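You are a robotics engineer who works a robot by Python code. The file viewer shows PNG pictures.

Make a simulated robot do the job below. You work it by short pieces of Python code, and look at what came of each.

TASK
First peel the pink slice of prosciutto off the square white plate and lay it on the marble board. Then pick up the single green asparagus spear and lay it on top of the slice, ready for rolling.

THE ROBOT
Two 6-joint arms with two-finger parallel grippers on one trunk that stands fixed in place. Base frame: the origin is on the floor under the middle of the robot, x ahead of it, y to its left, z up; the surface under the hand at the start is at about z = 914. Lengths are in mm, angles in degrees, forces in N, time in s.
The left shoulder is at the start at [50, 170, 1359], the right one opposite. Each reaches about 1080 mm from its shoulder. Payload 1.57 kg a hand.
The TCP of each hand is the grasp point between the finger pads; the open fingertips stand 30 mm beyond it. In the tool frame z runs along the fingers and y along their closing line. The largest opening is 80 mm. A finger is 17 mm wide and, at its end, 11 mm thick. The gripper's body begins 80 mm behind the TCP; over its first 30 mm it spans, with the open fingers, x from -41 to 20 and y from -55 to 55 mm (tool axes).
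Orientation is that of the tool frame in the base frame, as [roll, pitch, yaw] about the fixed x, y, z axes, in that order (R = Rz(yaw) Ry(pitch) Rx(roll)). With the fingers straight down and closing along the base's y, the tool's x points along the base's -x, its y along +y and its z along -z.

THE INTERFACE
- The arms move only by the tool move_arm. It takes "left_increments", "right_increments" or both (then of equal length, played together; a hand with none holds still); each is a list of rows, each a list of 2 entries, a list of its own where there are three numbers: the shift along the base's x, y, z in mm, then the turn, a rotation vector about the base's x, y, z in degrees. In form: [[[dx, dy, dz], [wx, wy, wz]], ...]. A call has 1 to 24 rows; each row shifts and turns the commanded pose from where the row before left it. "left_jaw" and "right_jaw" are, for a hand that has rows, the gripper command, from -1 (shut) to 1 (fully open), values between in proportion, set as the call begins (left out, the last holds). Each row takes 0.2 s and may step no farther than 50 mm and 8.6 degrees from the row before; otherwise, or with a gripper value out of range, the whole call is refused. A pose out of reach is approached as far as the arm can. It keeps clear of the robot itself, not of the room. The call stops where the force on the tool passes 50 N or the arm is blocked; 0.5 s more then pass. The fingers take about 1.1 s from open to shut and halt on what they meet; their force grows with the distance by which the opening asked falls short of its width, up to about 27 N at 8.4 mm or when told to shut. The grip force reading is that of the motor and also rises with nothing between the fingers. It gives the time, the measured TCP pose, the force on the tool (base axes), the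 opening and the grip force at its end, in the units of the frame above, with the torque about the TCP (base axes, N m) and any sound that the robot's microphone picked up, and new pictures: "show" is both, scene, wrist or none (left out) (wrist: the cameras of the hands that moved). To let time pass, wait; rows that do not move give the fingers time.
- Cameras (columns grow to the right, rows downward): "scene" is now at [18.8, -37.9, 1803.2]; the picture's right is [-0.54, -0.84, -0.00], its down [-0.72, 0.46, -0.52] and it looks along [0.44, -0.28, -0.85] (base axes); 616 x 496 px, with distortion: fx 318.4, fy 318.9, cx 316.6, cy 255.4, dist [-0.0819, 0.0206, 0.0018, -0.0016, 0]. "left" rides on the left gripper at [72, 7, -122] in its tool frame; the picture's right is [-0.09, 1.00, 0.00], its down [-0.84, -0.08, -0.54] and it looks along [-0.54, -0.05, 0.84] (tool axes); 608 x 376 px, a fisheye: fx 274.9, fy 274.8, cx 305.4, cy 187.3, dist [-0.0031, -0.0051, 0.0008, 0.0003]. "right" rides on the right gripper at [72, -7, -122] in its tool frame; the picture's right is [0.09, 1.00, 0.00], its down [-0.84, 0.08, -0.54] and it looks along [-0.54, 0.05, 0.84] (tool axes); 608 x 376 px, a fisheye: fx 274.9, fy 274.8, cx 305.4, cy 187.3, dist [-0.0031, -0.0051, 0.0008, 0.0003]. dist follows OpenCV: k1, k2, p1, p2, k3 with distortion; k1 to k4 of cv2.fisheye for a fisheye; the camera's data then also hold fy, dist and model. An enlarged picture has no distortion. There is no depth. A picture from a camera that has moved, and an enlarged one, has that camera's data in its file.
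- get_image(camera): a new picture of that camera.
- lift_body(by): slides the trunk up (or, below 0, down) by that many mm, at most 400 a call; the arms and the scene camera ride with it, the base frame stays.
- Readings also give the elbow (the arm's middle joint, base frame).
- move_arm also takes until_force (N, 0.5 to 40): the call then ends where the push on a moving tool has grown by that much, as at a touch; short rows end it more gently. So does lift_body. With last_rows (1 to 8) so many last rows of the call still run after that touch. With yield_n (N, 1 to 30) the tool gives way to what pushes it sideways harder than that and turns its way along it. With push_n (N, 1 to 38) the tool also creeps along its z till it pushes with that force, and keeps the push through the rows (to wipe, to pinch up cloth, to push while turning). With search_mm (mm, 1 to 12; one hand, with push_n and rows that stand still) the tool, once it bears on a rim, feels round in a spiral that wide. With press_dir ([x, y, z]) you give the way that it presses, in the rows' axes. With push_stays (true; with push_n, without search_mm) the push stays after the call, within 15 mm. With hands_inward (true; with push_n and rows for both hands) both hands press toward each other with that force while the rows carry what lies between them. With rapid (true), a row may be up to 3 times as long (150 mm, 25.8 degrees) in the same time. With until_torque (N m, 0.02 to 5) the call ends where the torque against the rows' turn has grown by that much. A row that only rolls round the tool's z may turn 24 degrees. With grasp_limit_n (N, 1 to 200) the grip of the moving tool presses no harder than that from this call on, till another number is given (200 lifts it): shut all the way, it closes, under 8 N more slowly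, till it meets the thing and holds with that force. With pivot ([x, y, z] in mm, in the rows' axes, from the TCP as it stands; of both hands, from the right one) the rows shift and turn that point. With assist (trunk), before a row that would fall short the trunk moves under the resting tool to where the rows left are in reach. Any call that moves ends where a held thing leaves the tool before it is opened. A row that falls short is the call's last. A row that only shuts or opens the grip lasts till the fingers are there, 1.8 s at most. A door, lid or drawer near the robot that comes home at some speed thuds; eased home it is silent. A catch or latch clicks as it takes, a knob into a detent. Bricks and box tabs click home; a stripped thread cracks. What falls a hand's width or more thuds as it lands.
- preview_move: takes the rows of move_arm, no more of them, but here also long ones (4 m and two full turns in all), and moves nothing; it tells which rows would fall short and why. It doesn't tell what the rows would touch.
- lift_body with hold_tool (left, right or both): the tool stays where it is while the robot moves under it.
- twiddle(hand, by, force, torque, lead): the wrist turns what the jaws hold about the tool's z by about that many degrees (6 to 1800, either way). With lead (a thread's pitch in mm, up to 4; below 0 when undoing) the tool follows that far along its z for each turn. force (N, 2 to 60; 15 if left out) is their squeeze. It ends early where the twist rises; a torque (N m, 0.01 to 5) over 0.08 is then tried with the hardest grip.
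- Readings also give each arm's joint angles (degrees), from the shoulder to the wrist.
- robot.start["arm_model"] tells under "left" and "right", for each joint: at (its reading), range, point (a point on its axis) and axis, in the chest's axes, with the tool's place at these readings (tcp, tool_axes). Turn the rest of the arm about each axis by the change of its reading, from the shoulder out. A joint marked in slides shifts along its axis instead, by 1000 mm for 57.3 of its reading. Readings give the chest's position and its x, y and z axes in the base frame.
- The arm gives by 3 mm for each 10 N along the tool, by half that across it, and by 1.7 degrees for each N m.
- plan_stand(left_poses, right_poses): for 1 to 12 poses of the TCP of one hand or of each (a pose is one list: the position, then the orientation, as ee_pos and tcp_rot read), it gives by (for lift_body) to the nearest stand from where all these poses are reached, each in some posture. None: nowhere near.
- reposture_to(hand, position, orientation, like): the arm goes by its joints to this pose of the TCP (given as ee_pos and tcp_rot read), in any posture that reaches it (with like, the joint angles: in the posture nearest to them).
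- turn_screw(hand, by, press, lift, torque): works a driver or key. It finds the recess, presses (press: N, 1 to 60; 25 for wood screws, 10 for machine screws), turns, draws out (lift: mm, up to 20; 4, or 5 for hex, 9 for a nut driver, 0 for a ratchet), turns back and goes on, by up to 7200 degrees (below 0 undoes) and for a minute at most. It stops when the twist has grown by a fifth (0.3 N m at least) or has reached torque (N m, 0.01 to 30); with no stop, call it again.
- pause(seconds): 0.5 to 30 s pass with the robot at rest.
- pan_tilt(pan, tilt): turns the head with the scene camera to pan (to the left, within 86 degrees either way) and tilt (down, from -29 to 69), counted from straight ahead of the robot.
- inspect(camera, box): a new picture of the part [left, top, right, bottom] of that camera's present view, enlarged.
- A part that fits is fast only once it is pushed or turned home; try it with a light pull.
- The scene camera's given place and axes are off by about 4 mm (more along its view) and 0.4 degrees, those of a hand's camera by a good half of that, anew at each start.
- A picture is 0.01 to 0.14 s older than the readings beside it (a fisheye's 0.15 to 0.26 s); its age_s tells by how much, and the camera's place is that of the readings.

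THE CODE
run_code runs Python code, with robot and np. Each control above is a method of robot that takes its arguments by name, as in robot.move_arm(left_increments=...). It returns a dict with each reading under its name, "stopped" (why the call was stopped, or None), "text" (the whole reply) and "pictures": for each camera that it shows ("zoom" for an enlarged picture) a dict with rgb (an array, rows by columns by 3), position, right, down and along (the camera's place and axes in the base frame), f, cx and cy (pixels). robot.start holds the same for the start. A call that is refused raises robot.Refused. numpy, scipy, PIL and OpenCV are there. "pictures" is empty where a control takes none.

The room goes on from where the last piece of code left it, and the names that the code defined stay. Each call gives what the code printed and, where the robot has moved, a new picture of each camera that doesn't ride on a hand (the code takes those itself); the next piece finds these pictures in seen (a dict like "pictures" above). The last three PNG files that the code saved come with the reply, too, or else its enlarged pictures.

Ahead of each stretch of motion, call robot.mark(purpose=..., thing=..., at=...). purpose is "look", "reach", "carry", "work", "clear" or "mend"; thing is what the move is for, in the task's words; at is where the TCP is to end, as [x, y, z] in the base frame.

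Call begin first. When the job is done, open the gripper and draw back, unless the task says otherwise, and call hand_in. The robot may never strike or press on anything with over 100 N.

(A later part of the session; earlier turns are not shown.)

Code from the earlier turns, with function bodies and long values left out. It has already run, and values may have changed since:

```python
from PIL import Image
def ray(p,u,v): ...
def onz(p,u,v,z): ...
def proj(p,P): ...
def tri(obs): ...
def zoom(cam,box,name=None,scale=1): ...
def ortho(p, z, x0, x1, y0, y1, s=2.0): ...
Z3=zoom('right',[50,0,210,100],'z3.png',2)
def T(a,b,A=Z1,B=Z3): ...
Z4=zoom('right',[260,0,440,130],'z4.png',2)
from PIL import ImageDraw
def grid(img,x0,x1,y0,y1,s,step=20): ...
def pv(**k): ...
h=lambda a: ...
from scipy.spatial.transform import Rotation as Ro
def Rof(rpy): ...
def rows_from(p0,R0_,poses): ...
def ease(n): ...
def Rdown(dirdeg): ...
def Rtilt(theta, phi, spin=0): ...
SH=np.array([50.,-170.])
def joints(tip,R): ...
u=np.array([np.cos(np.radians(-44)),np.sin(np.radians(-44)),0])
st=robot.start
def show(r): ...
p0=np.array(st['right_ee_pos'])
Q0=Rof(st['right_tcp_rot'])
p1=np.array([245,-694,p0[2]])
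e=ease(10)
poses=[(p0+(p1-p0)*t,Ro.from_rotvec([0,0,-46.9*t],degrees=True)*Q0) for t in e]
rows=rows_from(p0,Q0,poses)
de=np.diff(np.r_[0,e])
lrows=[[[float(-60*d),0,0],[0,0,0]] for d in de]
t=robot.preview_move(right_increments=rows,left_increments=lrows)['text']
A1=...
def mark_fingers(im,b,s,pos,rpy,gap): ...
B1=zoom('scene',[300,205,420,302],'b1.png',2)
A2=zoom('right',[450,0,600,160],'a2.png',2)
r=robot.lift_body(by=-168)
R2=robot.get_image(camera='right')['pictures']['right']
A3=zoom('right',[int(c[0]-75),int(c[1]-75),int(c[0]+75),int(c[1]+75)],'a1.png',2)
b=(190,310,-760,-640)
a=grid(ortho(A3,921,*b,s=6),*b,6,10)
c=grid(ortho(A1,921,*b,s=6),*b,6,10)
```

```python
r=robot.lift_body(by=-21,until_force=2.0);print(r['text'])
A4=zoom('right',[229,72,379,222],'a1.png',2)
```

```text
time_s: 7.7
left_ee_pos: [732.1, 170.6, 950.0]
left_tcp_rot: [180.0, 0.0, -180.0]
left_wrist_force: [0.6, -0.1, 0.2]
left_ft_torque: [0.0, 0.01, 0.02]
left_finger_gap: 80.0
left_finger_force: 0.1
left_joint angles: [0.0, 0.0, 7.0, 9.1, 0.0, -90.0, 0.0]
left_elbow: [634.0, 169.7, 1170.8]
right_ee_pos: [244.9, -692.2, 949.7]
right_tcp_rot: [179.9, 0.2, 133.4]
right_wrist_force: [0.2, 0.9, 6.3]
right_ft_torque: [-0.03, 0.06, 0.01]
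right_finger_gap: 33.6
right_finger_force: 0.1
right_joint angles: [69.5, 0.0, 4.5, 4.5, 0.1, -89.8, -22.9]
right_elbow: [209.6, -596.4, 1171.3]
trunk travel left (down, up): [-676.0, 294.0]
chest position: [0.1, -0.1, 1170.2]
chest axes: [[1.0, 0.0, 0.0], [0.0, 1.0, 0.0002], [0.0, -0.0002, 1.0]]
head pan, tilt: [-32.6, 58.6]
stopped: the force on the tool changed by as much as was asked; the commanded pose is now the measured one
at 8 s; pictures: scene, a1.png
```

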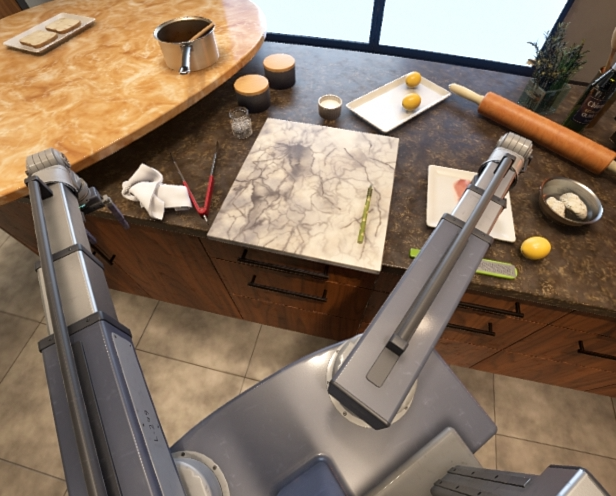

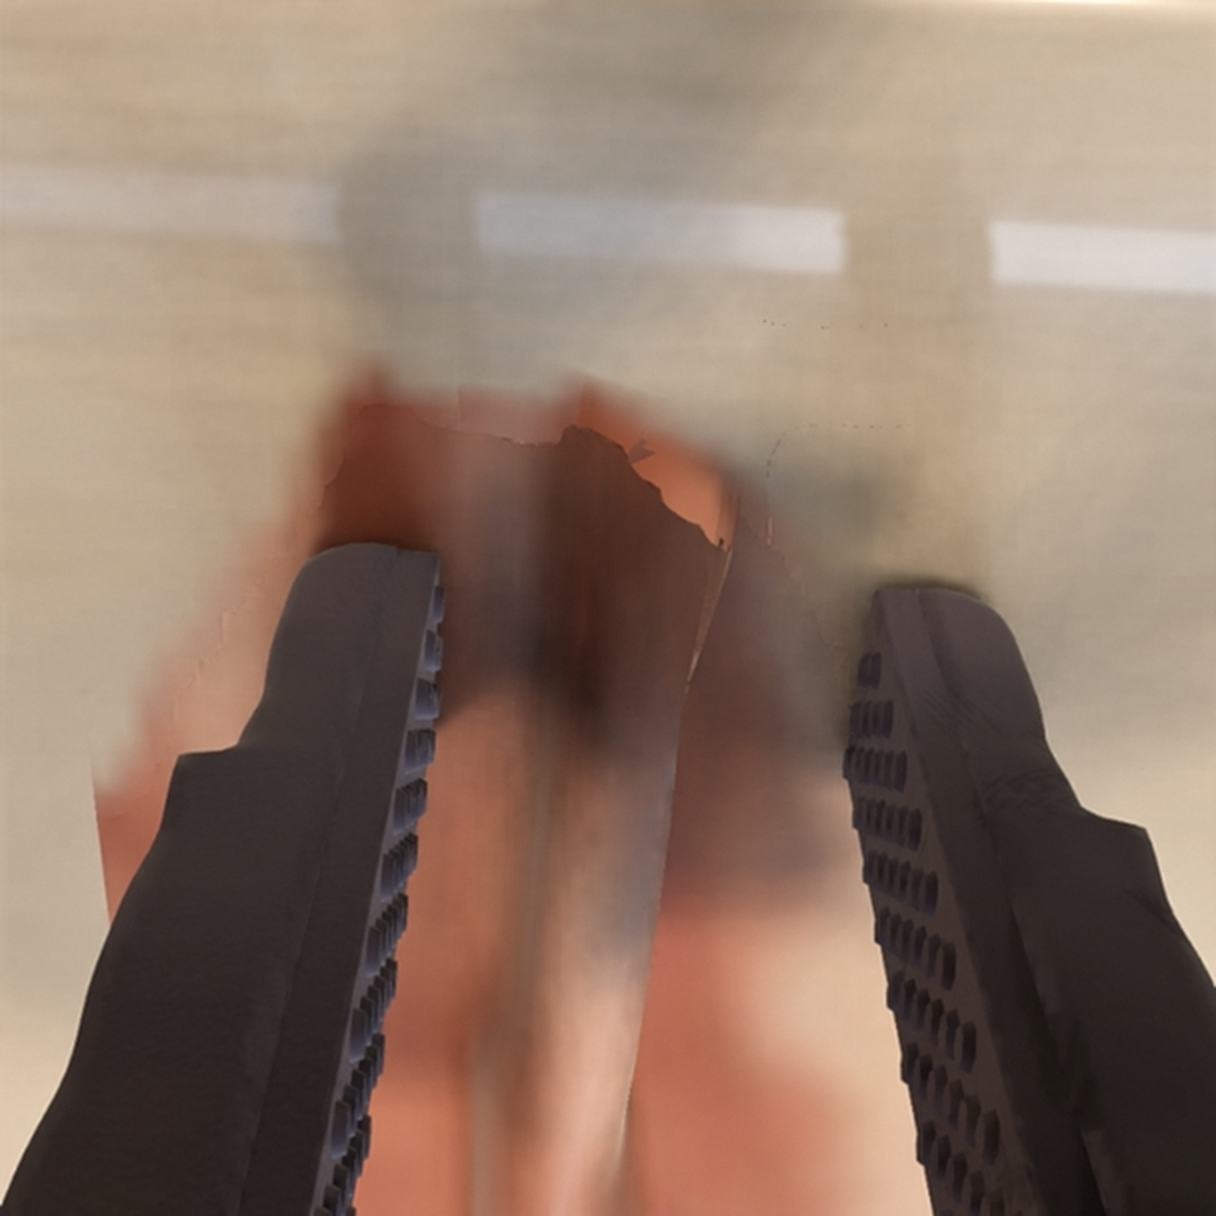

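```python
robot.mark(purpose='reach',thing='pink slice of prosciutto',at=[245,-692,951])
r=robot.lift_body(by=1.5);show(r)
ZR=[[0,0,0],[0,0,0]]
r=robot.move_arm(right_increments=[ZR]*4,right_jaw=-1,grasp_limit_n=10);show(r)
A5=zoom('right',[204,62,404,262],'a1.png',2)
```

```text
stopped None {'time_s': 8.5, 'left_ee_pos': [731.3, 168.9, 952.0], 'left_wrist_force': [-0.5, 0.8, 0.1], 'right_ee_pos': [245.7, -691.7, 950.5], 'right_tcp_rot': [180.0, 0.2, 133.3], 'right_wrist_force': [0.1, -0.3, 0.3], 'right_ft_torque': [-0.01, -0.01, -0.01], 'right_finger_gap': 33.6, 'right_finger_force': 0.0, 'right_joint angles': [69.6, 0.0, 4.5, 4.5, 0.1, -89.8, -22.9], 'chest position': [0.3, -0.2, 1170.2]}
stopped None {'time_s': 11.5, 'left_ee_pos': [731.3, 168.9, 952.1], 'left_wrist_force': [0.1, -0.2, 0.0], 'right_ee_pos': [244.6, -691.9, 950.4], 'right_tcp_rot': [179.9, -0.1, 133.3], 'right_wrist_force': [0.7, -0.7, 0.3], 'right_mean force': [0.06, -0.07, 0.16], 'right_ft_torque': [-0.04, -0.03, 0.02], 'right_finger_gap': 2.1, 'right_finger_force': 10.5, 'right_joint angles': [69.6, 0.0, 4.5, 4.5, 0.2, -90.1, -22.9], 'chest position': [0.3, -0.2, 1170.3]}
at 12 s; pictures: scene, a1.png
```

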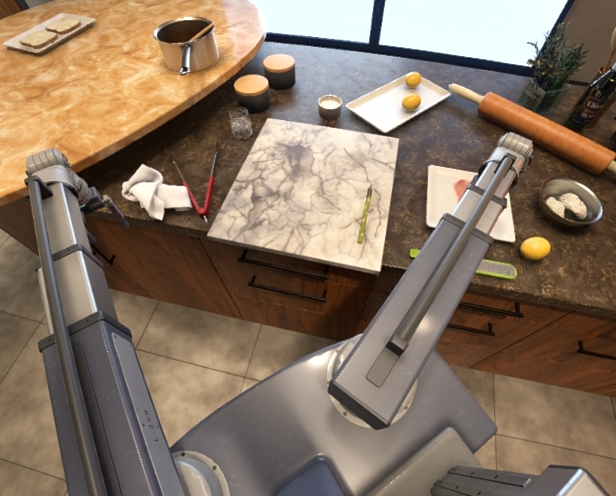

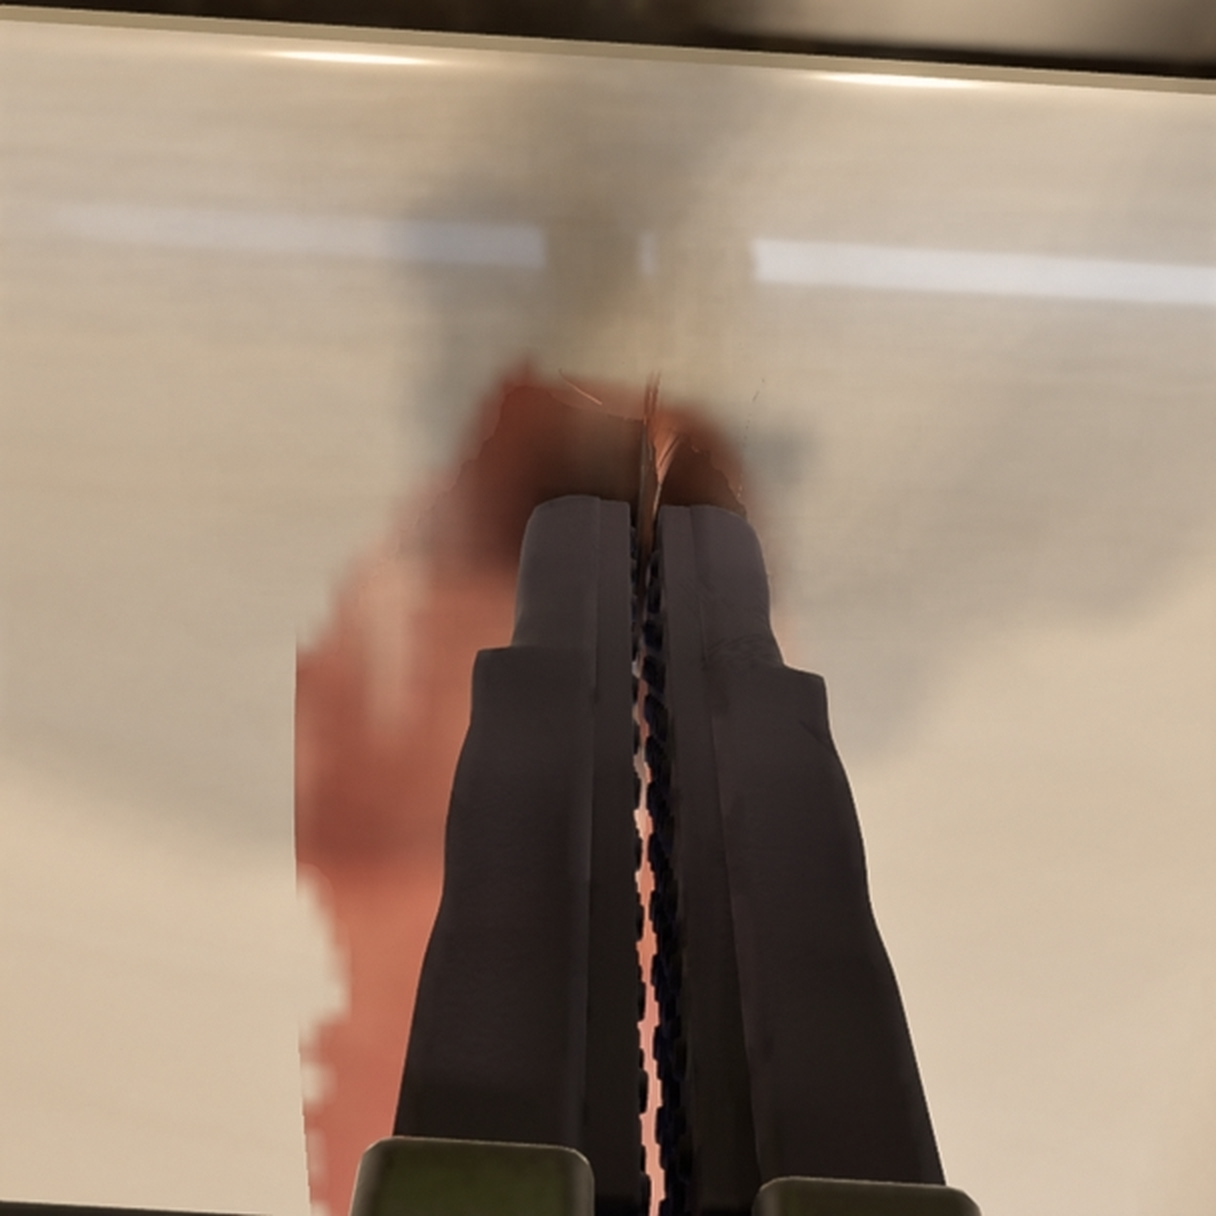

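```python
for a,b_,c in [((972,681),(753,808),(370,610)),((727,935),(673,977),(370,431)),((760,215),(550,779),(669,682)),((415,670),(474,1013),(652,427)),((163,1010),(432,1175),(641,195)),((1040,268),(710,674),(532,737))]:
    print(T(a,b_,Z4,A2),T(a,c,Z4,B1))
from scipy.interpolate import PchipInterpolator as PC
def peel_pose(hh,G,zw,h0):
    # hh: height of the tips over the plate; zw: wrist height ; h0: height at zero tilt
    s=float(PC([h0,h0+3,h0+15,60,130,170,200,240],[0,6,22,56,126,156,162,162])(hh))
    tip=G+u*s+[0,0,hh];th=np.degrees(np.arccos(np.clip((zw-tip[2])/250,-1,1)))
    phi=float(PC([0,12,22,28,35,41,47,59,69,79,86],[138,140,152,165,178,186,192,200,204,206,207])(th))
    Rt=Rtilt(th,phi)
    # keep the slice's line (tool -x) in the upright plane of the peel while it still lies, then let it hang straight
    n=np.array([-u[1],u[0],0]);M=Rt.as_matrix()
    sp=np.degrees(np.arctan2(-M[:,0]@n,M[:,1]@n));sp=(sp+90)%180-90
    w=float(PC([0,40,110,190,260],[1,1,0.6,0,0])(hh))
    return tip,th,phi,sp*w+2.7*max(0,1-th/20)
G=np.array([245,-692,920.5])
for hh in (14,15,17,22,30,45,60,80,100,130,160,190,220):
    tip,th,phi,sp=peel_pose(hh,G,920.5+14+250,14);R=Rtilt(th,phi,sp)
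    print(hh,tip,np.round([th,phi,sp]),np.round(joints(tip,R)[:3]),(-R.as_matrix()[:,0]).round(2).tolist(),R.as_euler('xyz',degrees=True))
```

```text
(array([ 398.2, -360.9,  934.6]), array([0.5, 0.5])) (array([ 401.2, -359.6,  933.9]), array([2.9, 2.9]))
(array([ 452.2, -397.8,  935.7]), array([1., 1.])) (array([ 455.9, -396.7,  933.6]), array([2.7, 2.7]))
(array([ 330. , -424.2,  935.2]), array([0.7, 0.7])) (array([ 332.1, -422.9,  933.4]), array([2.4, 2.4]))
(array([ 406.2, -474.5,  935.2]), array([1., 1.])) (array([ 408.9, -474. ,  934. ]), array([2.3, 2.3]))
(array([ 477.6, -521.3,  942.3]), array([2., 2.])) (array([ 481.1, -522.2,  941.6]), array([2., 2.]))
(array([ 333.4, -374.4,  940.5]), array([0.6, 0.6])) (array([ 336.1, -373.5,  940.9]), array([2.8, 2.8]))
14 [ 245.  -692.   934.5] [  0. 138.   5.] [557. -70.  90.] [0.69, -0.73, -0.0] [180.    0.  133.3]
15 [ 246.5 -693.5  935.5] [  5. 138.   4.] [579. -68.  95.] [0.69, -0.72, -0.09] [-179.6   -5.1  134. ]
17 [ 249.3 -696.2  937.5] [  9. 139.   5.] [597. -67.  98.] [0.69, -0.7, -0.15] [-179.3   -8.9  134.5]
22 [ 254.6 -701.3  942.5] [ 15. 142.   6.] [624. -66. 103.] [0.69, -0.68, -0.25] [-178.4  -14.4  135.2]
30 [ 261.7 -708.1  950.5] [ 21. 150.  13.] [650. -64. 107.] [0.68, -0.65, -0.34] [-175.2  -20.1  136. ]
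45 [ 273.9 -719.9  965.5] [ 29. 167.  27.] [671. -59. 110.] [0.65, -0.63, -0.43] [-165.8  -25.4  136.1]
60 [ 285.3 -730.9  980.5] [ 35. 178.  35.] [681. -56. 110.] [0.65, -0.59, -0.47] [-158.   -28.3  138. ]
80 [ 300.5 -745.6 1000.5] [ 43. 188.  35.] [693. -53. 109.] [0.67, -0.49, -0.55] [-152.   -33.5  143.8]
100 [ 315.4 -760.  1020.5] [ 49. 194.  31.] [707. -51. 109.] [0.67, -0.36, -0.65] [-149.5  -40.4  151.4]
130 [ 335.6 -779.5 1050.5] [ 58. 199.  20.] [726. -48. 109.] [0.59, -0.16, -0.79] [-151.4  -52.4  164.7]
160 [ 353.7 -797.  1080.5] [ 65. 203.   6.] [744. -46. 109.] [0.42, 0.06, -0.9] [-166.3  -64.7 -172.2]
190 [ 360.9 -803.9 1110.5] [ 73. 205.   0.] [750. -45. 109.] [0.27, 0.12, -0.96] [-180.   -72.8 -155.1]
220 [ 361.5 -804.5 1140.5] [ 80. 206.   0.] [749. -45. 109.] [0.16, 0.08, -0.98] [ 180.   -79.9 -153.9]
at 12 s; pictures: none, as the robot has not moved
```

```python
def tcp(tip,R): return np.array(tip)-30*R.as_matrix()[:,2]
def run(poses,cur,jaw=None,**k):
    rows=rows_from(cur[0],cur[1],poses)
    print('max step',max(np.linalg.norm(x[0]) for x in rows),max(np.linalg.norm(x[1]) for x in rows))
    t=robot.preview_move(right_increments=rows)['text'];print(t)
    if not t.startswith('every'): return None
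    if jaw is not None:k['right_jaw']=jaw
    r=robot.move_arm(right_increments=rows,**k);show(r)
    print('wanted',poses[-1][0],poses[-1][1].as_euler('xyz',degrees=True));return r
def peel(th):
    hh=250*(1-np.cos(np.radians(th)));tip,th,phi,sp=peel_pose(hh,G,G[2]+250,0);R=Rtilt(th,phi,sp);return tcp(tip,R),R
cur=peel(0);print(cur[0],cur[1].as_euler('xyz',degrees=True))
ths=[2,5,9,13,17,20.5,23.5,26.5,29.5,32.5,35.5,38.5,41,43]
poses=[peel(t) for t in ths]
robot.mark(purpose='work',thing='pink slice of prosciutto',at=[float(x) for x in peel(78)[0]])
r=run(poses,cur)
if r:
    cur=poses[-1]
    A6=zoom('right',[154,22,454,322],'a1.png',2)
    B2=zoom('scene',[400,140,520,240],'b1.png',2)
```

```text
[ 245.  -692.   950.5] [180.    0.  133.3]
max step 9.06089117851931 4.229749118852744
every row is in reach
stopped None {'time_s': 15.2, 'left_ee_pos': [730.9, 168.6, 952.4], 'left_wrist_force': [0.1, -0.4, -0.3], 'right_ee_pos': [310.2, -731.3, 1009.5], 'right_tcp_rot': [-149.7, -32.0, 140.2], 'right_wrist_force': [-0.6, -0.5, 0.3], 'right_ft_torque': [0.02, 0.0, 0.03], 'right_finger_gap': 2.1, 'right_finger_force': 11.2, 'right_joint angles': [52.9, 0.0, 7.9, 7.9, -39.1, -109.3, -28.9], 'chest position': [0.3, 0.2, 1171.4]}
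wanted [ 310.1 -732.4 1009.6] [-149.4  -31.8  140. ]
at 15 s; pictures: scene, a1.png, b1.png
```

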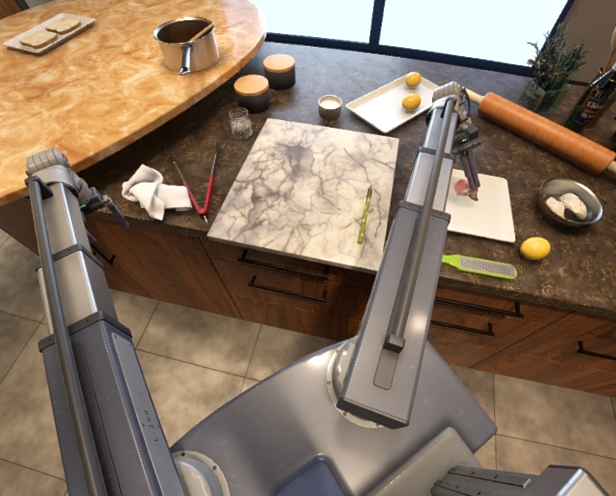

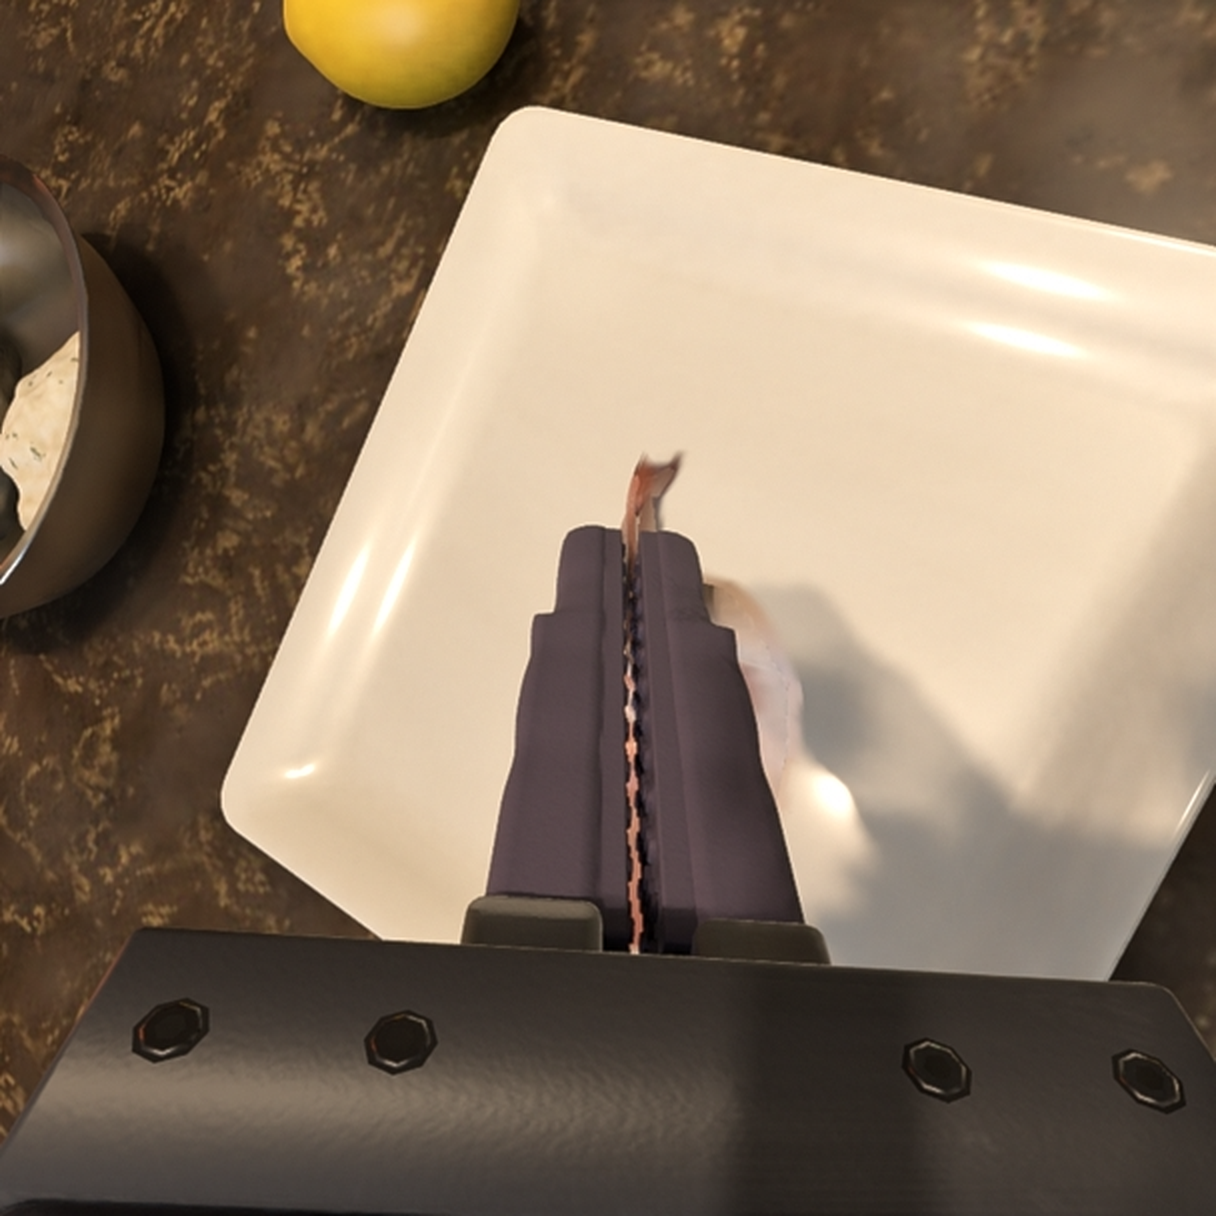

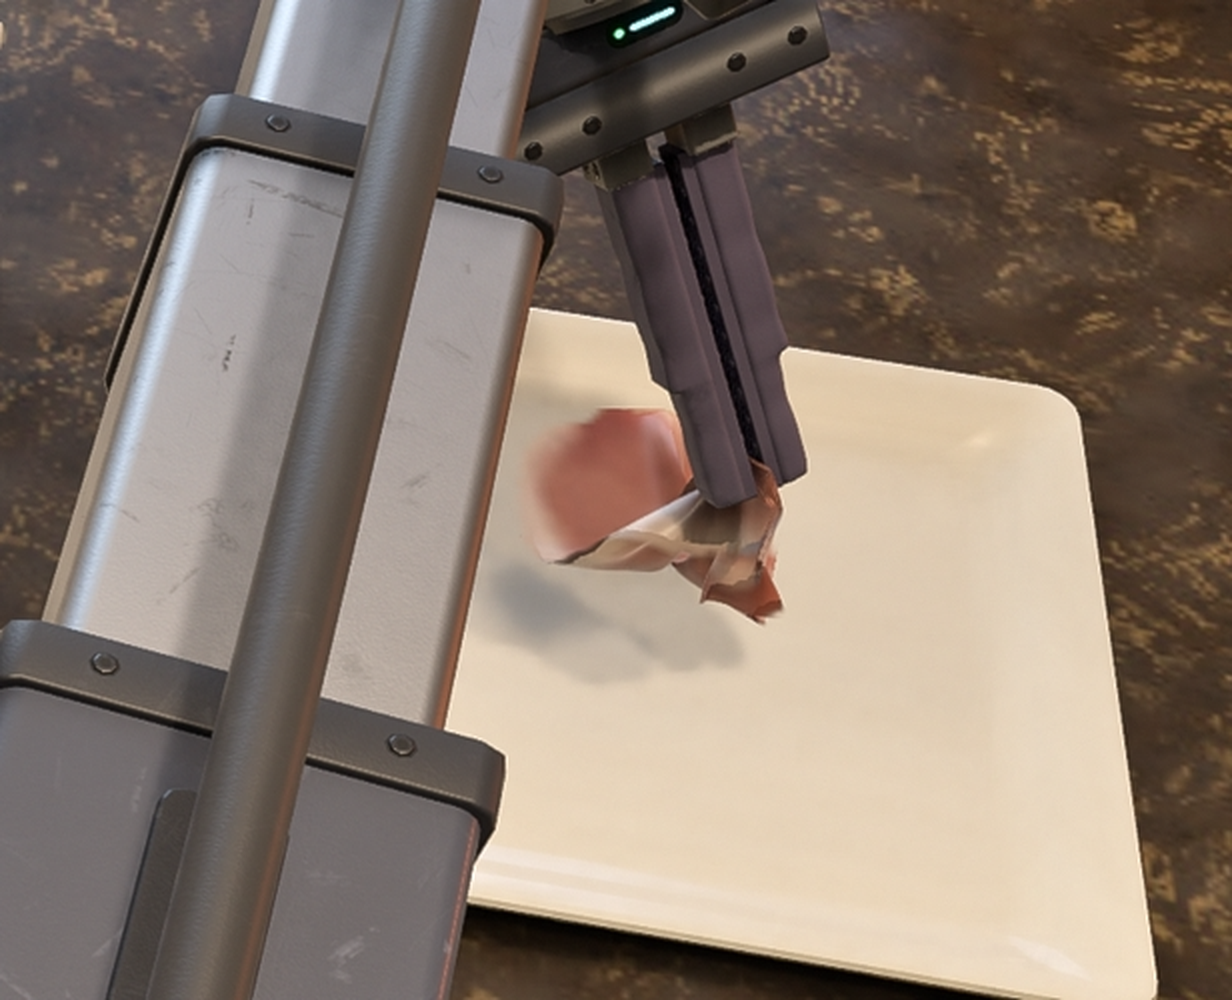

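```python
ths=43+(79-43)*np.cumsum([.4,.8]+[1]*13+[.8,.4])/15.4
poses=[peel(t) for t in ths]
r=run(poses,cur)
if r and not r['stopped']:
    cur=poses[-1]
    r=robot.lift_body(by=16);show(r);cur=(cur[0]+[0,0,16],cur[1])
S=robot.get_image(camera='scene')['pictures']['scene']
c=proj(S,[361,-804,1060])[0];print(c)
B3=zoom('scene',[int(c[0]-65),int(c[1]-55),int(c[0]+65),int(c[1]+55)],'b1.png',2)
L=robot.get_image(camera='left')['pictures']['left'];print(proj(L,[[361,-804,1060],[570,-330,1060],[570,-330,940]]))
Image.fromarray(L['rgb']).resize((1216,752),Image.LANCZOS).save('l0.png')
```

```text
max step 11.36749145856373 5.515820679104858
every row is in reach
stopped None {'time_s': 19.1, 'left_ee_pos': [731.1, 168.6, 952.3], 'left_wrist_force': [1.4, 0.5, -0.1], 'right_ee_pos': [387.9, -790.6, 1129.2], 'right_tcp_rot': [179.4, -79.0, -153.6], 'right_wrist_force': [1.1, 0.5, 0.0], 'right_ft_torque': [0.01, -0.03, -0.01], 'right_finger_gap': 2.1, 'right_finger_force': 10.9, 'right_joint angles': [44.7, 0.0, 10.0, 10.0, -78.3, -109.1, -86.2], 'chest position': [0.5, 0.2, 1171.4]}
wanted [ 388.  -791.6 1128.5] [-180.  -79. -154.]
stopped None {'time_s': 20.1, 'left_ee_pos': [731.1, 169.8, 967.5], 'left_wrist_force': [0.6, 0.4, 0.4], 'right_ee_pos': [388.7, -792.2, 1144.4], 'right_tcp_rot': [179.5, -79.0, -153.6], 'right_wrist_force': [-0.1, -1.0, 0.1], 'right_ft_torque': [0.0, 0.02, -0.02], 'right_finger_gap': 2.1, 'right_finger_force': 10.8, 'right_joint angles': [44.7, 0.0, 10.0, 10.0, -78.3, -109.2, -86.2], 'chest position': [0.8, -1.4, 1188.0]}
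[482.5 147. ]
[[ 700.   261.2]
 [-117.5  146. ]
 [ -59.4  105.5]]
at 20 s; pictures: scene, b1.png, l0.png
```

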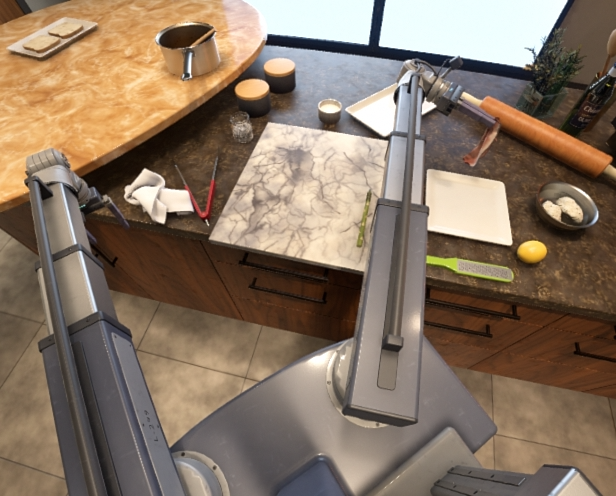

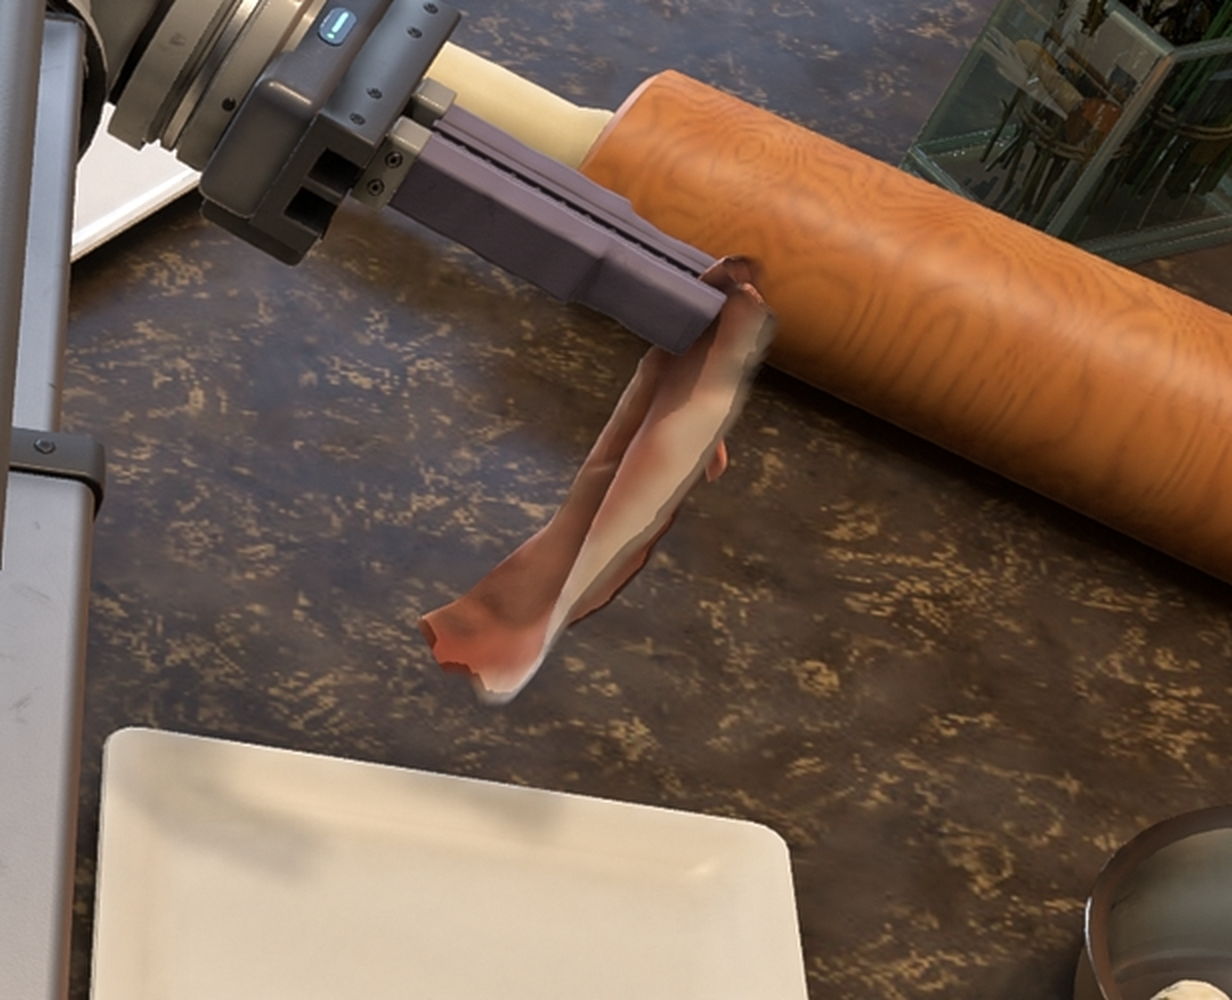

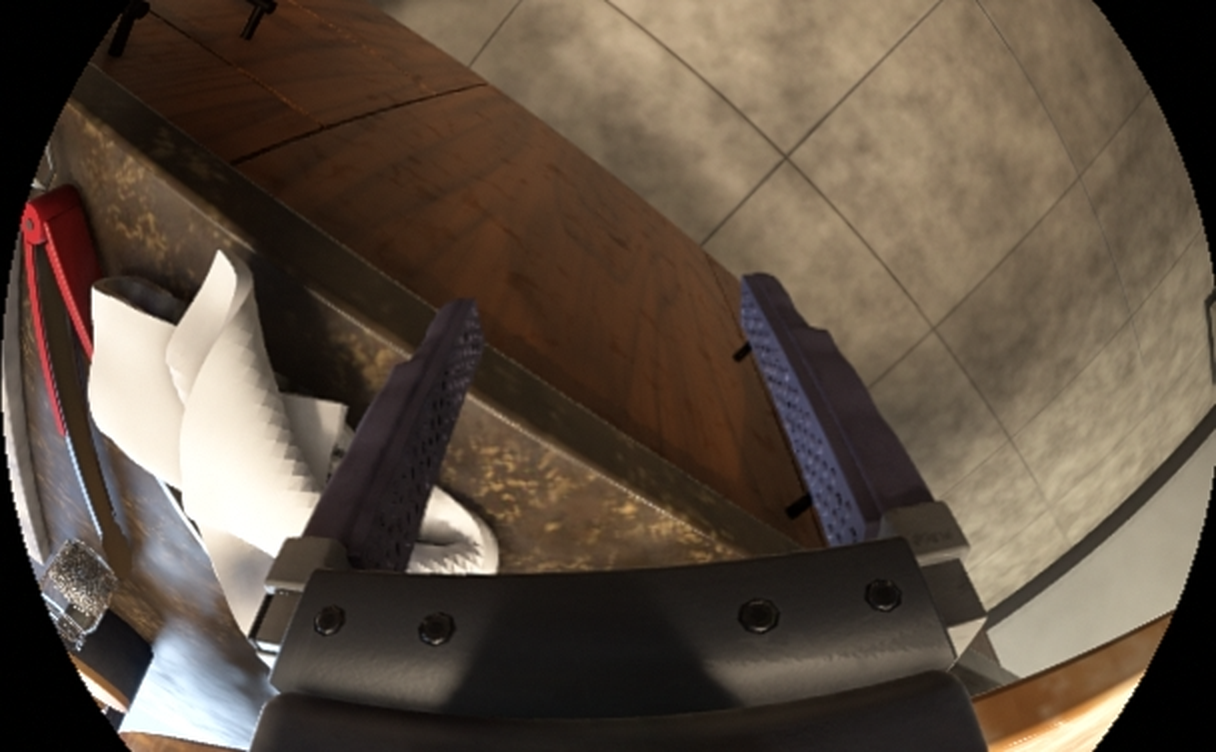

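```python
for q in [(425,622),(470,668),(497,700)]:
    print([onz(B3,*h(q),z) for z in (970,980,990,1000)])
R3=robot.get_image(camera='right')['pictures']['right']
Image.fromarray(R3['rgb']).resize((1216,752),Image.LANCZOS).save('r1.png')
A7=zoom('right',[224,110,384,280],'a1.png',2)
B4=zoom('scene',[450,115,515,172],'b1.png',2)
```

```text
[array([ 412.9, -830.5,  970. ]), array([ 406.9, -818.6,  980. ]), array([ 401. , -806.6,  990. ]), array([ 395. , -794.7, 1000. ])]
[array([ 387.2, -826.3,  970. ]), array([ 381.7, -814.4,  980. ]), array([ 376.1, -802.5,  990. ]), array([ 370.5, -790.6, 1000. ])]
[array([ 370.6, -822.1,  970. ]), array([ 365.3, -810.2,  980. ]), array([ 360. , -798.4,  990. ]), array([ 354.7, -786.6, 1000. ])]
at 20 s; pictures: r1.png, a1.png, b1.png
```

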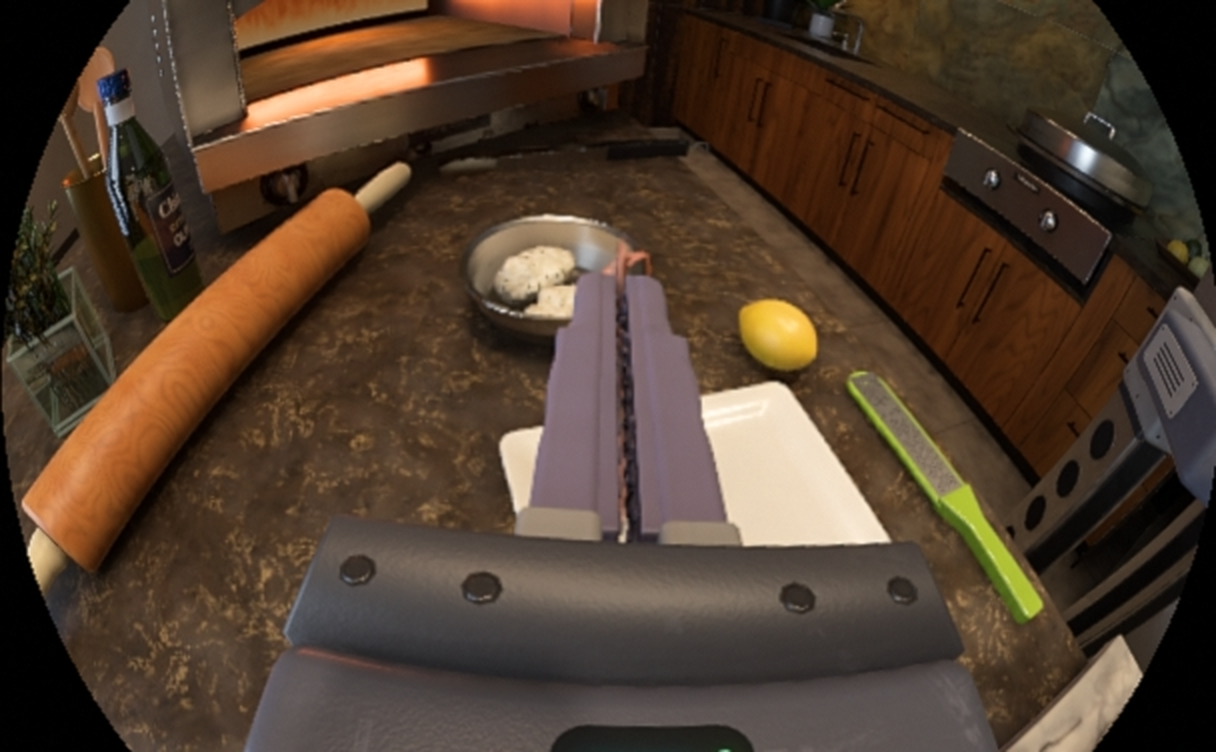

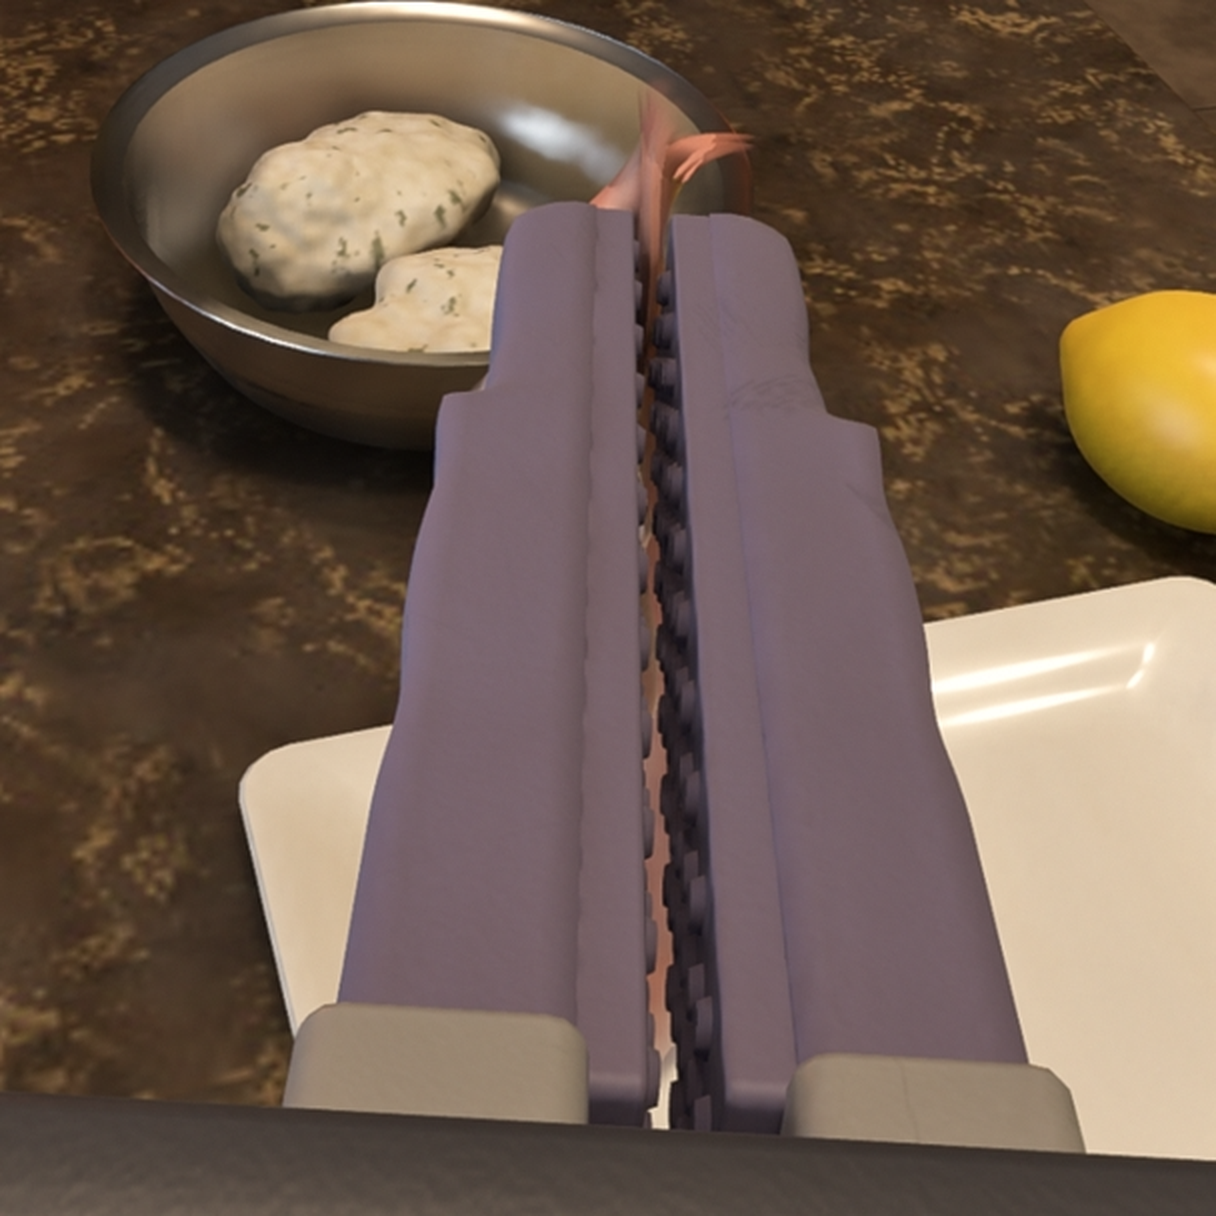

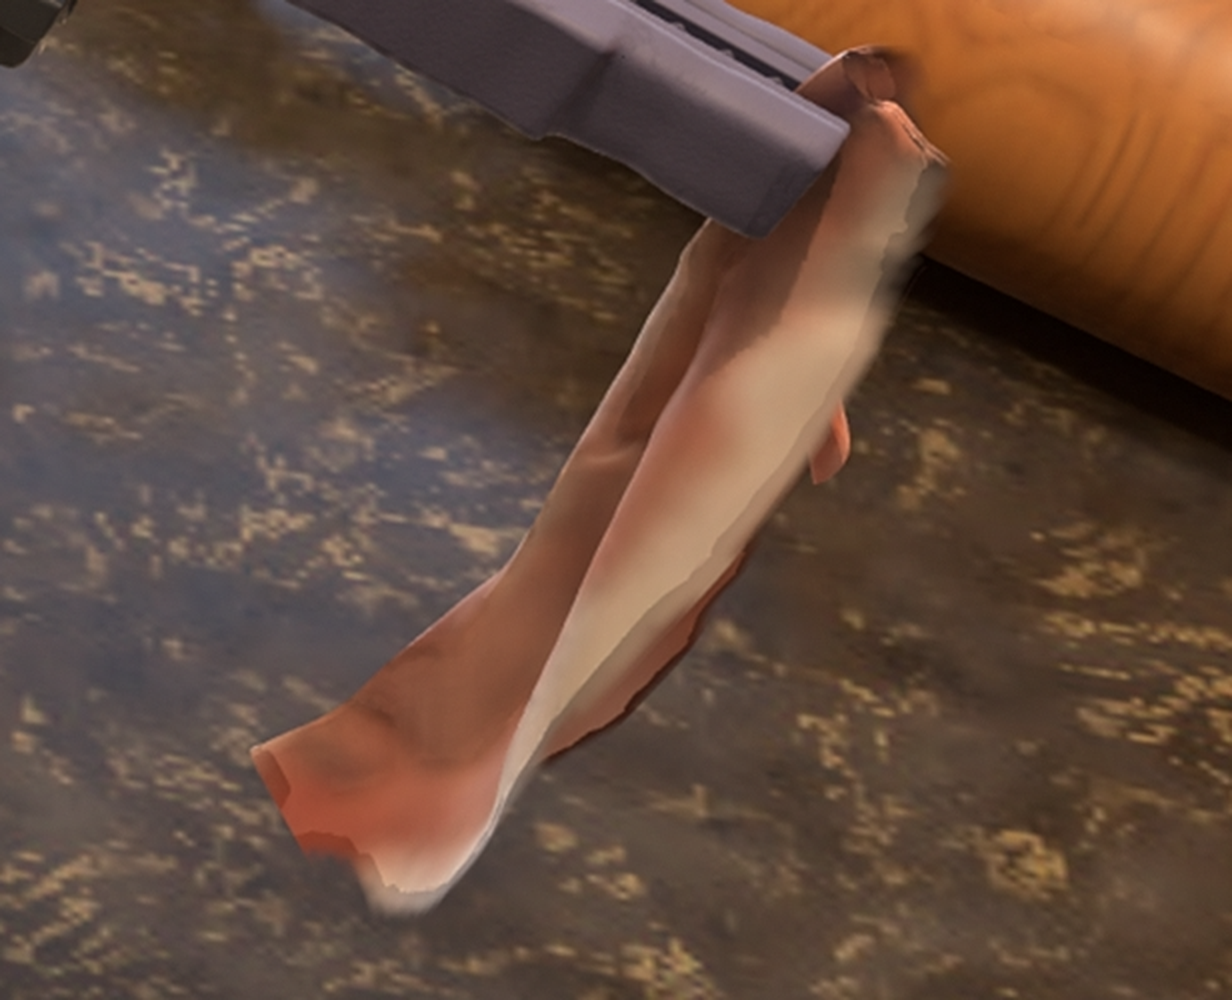

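```python
ZW=G[2]+16+250
tip0=cur[0]+30*cur[1].as_matrix()[:,2]
j0=joints(tip0,cur[1]);PHI=265
tip1=np.array([580,-290,ZW-250*np.cos(np.radians(75))]);j1=joints(tip1,Rtilt(75,PHI));print(j0,j1,tip1)
def mj(n):
    t=np.arange(1,n+1)/n;return 0.5*(t*t*(3-2*t))+0.5*t**3*(10-15*t+6*t*t)
poses=[]
for t in mj(24):
    rr=j0[0]+(j1[0]-j0[0])*t;ya=np.radians(j0[1]+(j1[1]-j0[1])*t)
    R=Rtilt(79-4*t**3,206+(PHI-206)*t);w=np.array([SH[0]+rr*np.cos(ya),SH[1]+rr*np.sin(ya),ZW])
    poses.append((w+220*R.as_matrix()[:,2],R))
robot.mark(purpose='carry',thing='pink slice of prosciutto',at=[565,-460,967])
r=run(poses,cur)
if r and not r['stopped']: cur=poses[-1]
S=robot.get_image(camera='scene')['pictures']['scene']
c=proj(S,tip1-[0,0,80])[0];print(c)
B5=zoom('scene',[int(c[0]-50),int(c[1]-42),int(c[0]+50),int(c[1]+42)],'b1.png',2)
```

```text
(np.float64(748.8763729927392), np.float64(-44.7215018377378), np.float64(108.91070697596894), array([ 582.1, -697. , 1186.5])) (np.float64(564.0811715561007), np.float64(12.341183533172014), np.float64(106.73256594756988), array([ 601. ,  -49.4, 1186.5])) [ 580.  -290.  1121.8]
max step 41.52263152668989 4.140538820469521
every row is in reach
stopped None {'time_s': 25.9, 'left_ee_pos': [731.4, 170.2, 967.3], 'left_wrist_force': [0.8, 0.3, -0.4], 'right_ee_pos': [582.5, -260.7, 1130.6], 'right_tcp_rot': [-179.8, -75.1, -95.4], 'right_wrist_force': [-0.4, 0.0, -0.4], 'right_ft_torque': [0.03, -0.01, -0.03], 'right_finger_gap': 2.1, 'right_finger_force': 11.2, 'right_joint angles': [-12.4, 0.0, 4.7, 4.7, -74.3, -107.0, -85.2], 'chest position': [1.0, -0.1, 1187.1]}
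wanted [ 582.5 -261.1 1129.6] [180. -75. -95.]
[282.1 173.5]
at 26 s; pictures: scene, b1.png
```

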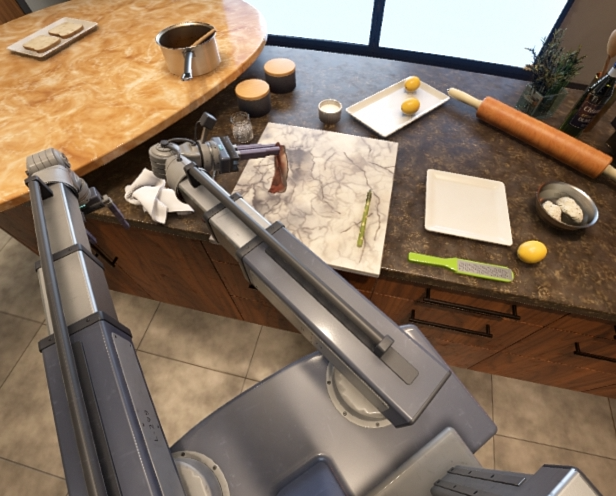

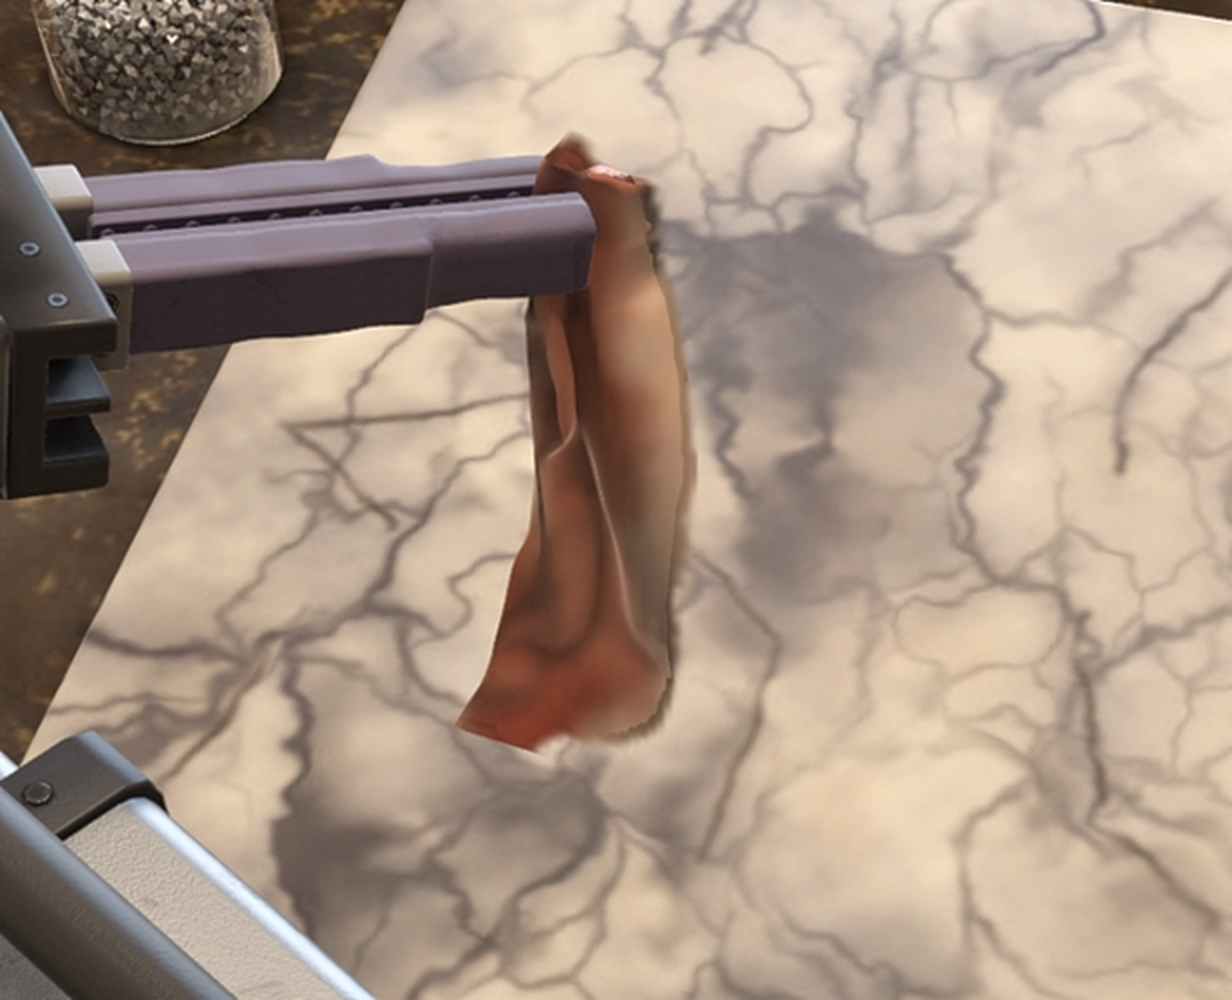

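```python
dl=np.array([np.cos(np.radians(PHI)),np.sin(np.radians(PHI)),0]);ZB=934
XL=PC([2.4,12,30,60,100,130,160,187.9],[172,164,149,120,79,47,14,0])
def lay(th):
    z=ZW-250*np.cos(np.radians(th));R=Rtilt(th,PHI)
    tip=np.array([tip1[0],tip1[1],z])+dl*float(XL(z-ZB));return tcp(tip,R),R
w=np.array([.4,.8]+[1]*9+[.8,.4]);ths=75+(53-75)*np.cumsum(w)/w.sum()
poses=[lay(t) for t in ths]
r=run(poses,cur)
if r and not r['stopped']: cur=poses[-1]
B6=zoom('scene',[245,140,345,224],'b1.png',2)
```

```text
max step 11.75953971814005 1.929824561403524
every row is in reach
stopped None {'time_s': 29.0, 'left_ee_pos': [731.4, 170.1, 967.4], 'left_wrist_force': [-0.5, -0.4, 0.3], 'right_ee_pos': [575.0, -342.9, 1054.1], 'right_tcp_rot': [179.8, -52.9, -95.0], 'right_wrist_force': [0.6, 0.5, -0.8], 'right_ft_torque': [0.01, 0.0, 0.0], 'right_finger_gap': 2.1, 'right_finger_force': 11.3, 'right_joint angles': [-0.2, 0.0, 4.0, 4.0, -52.8, -94.4, -86.8], 'chest position': [1.0, -0.3, 1187.1]}
wanted [ 575.4 -342.7 1054.1] [180. -53. -95.]
at 29 s; pictures: scene, b1.png
```

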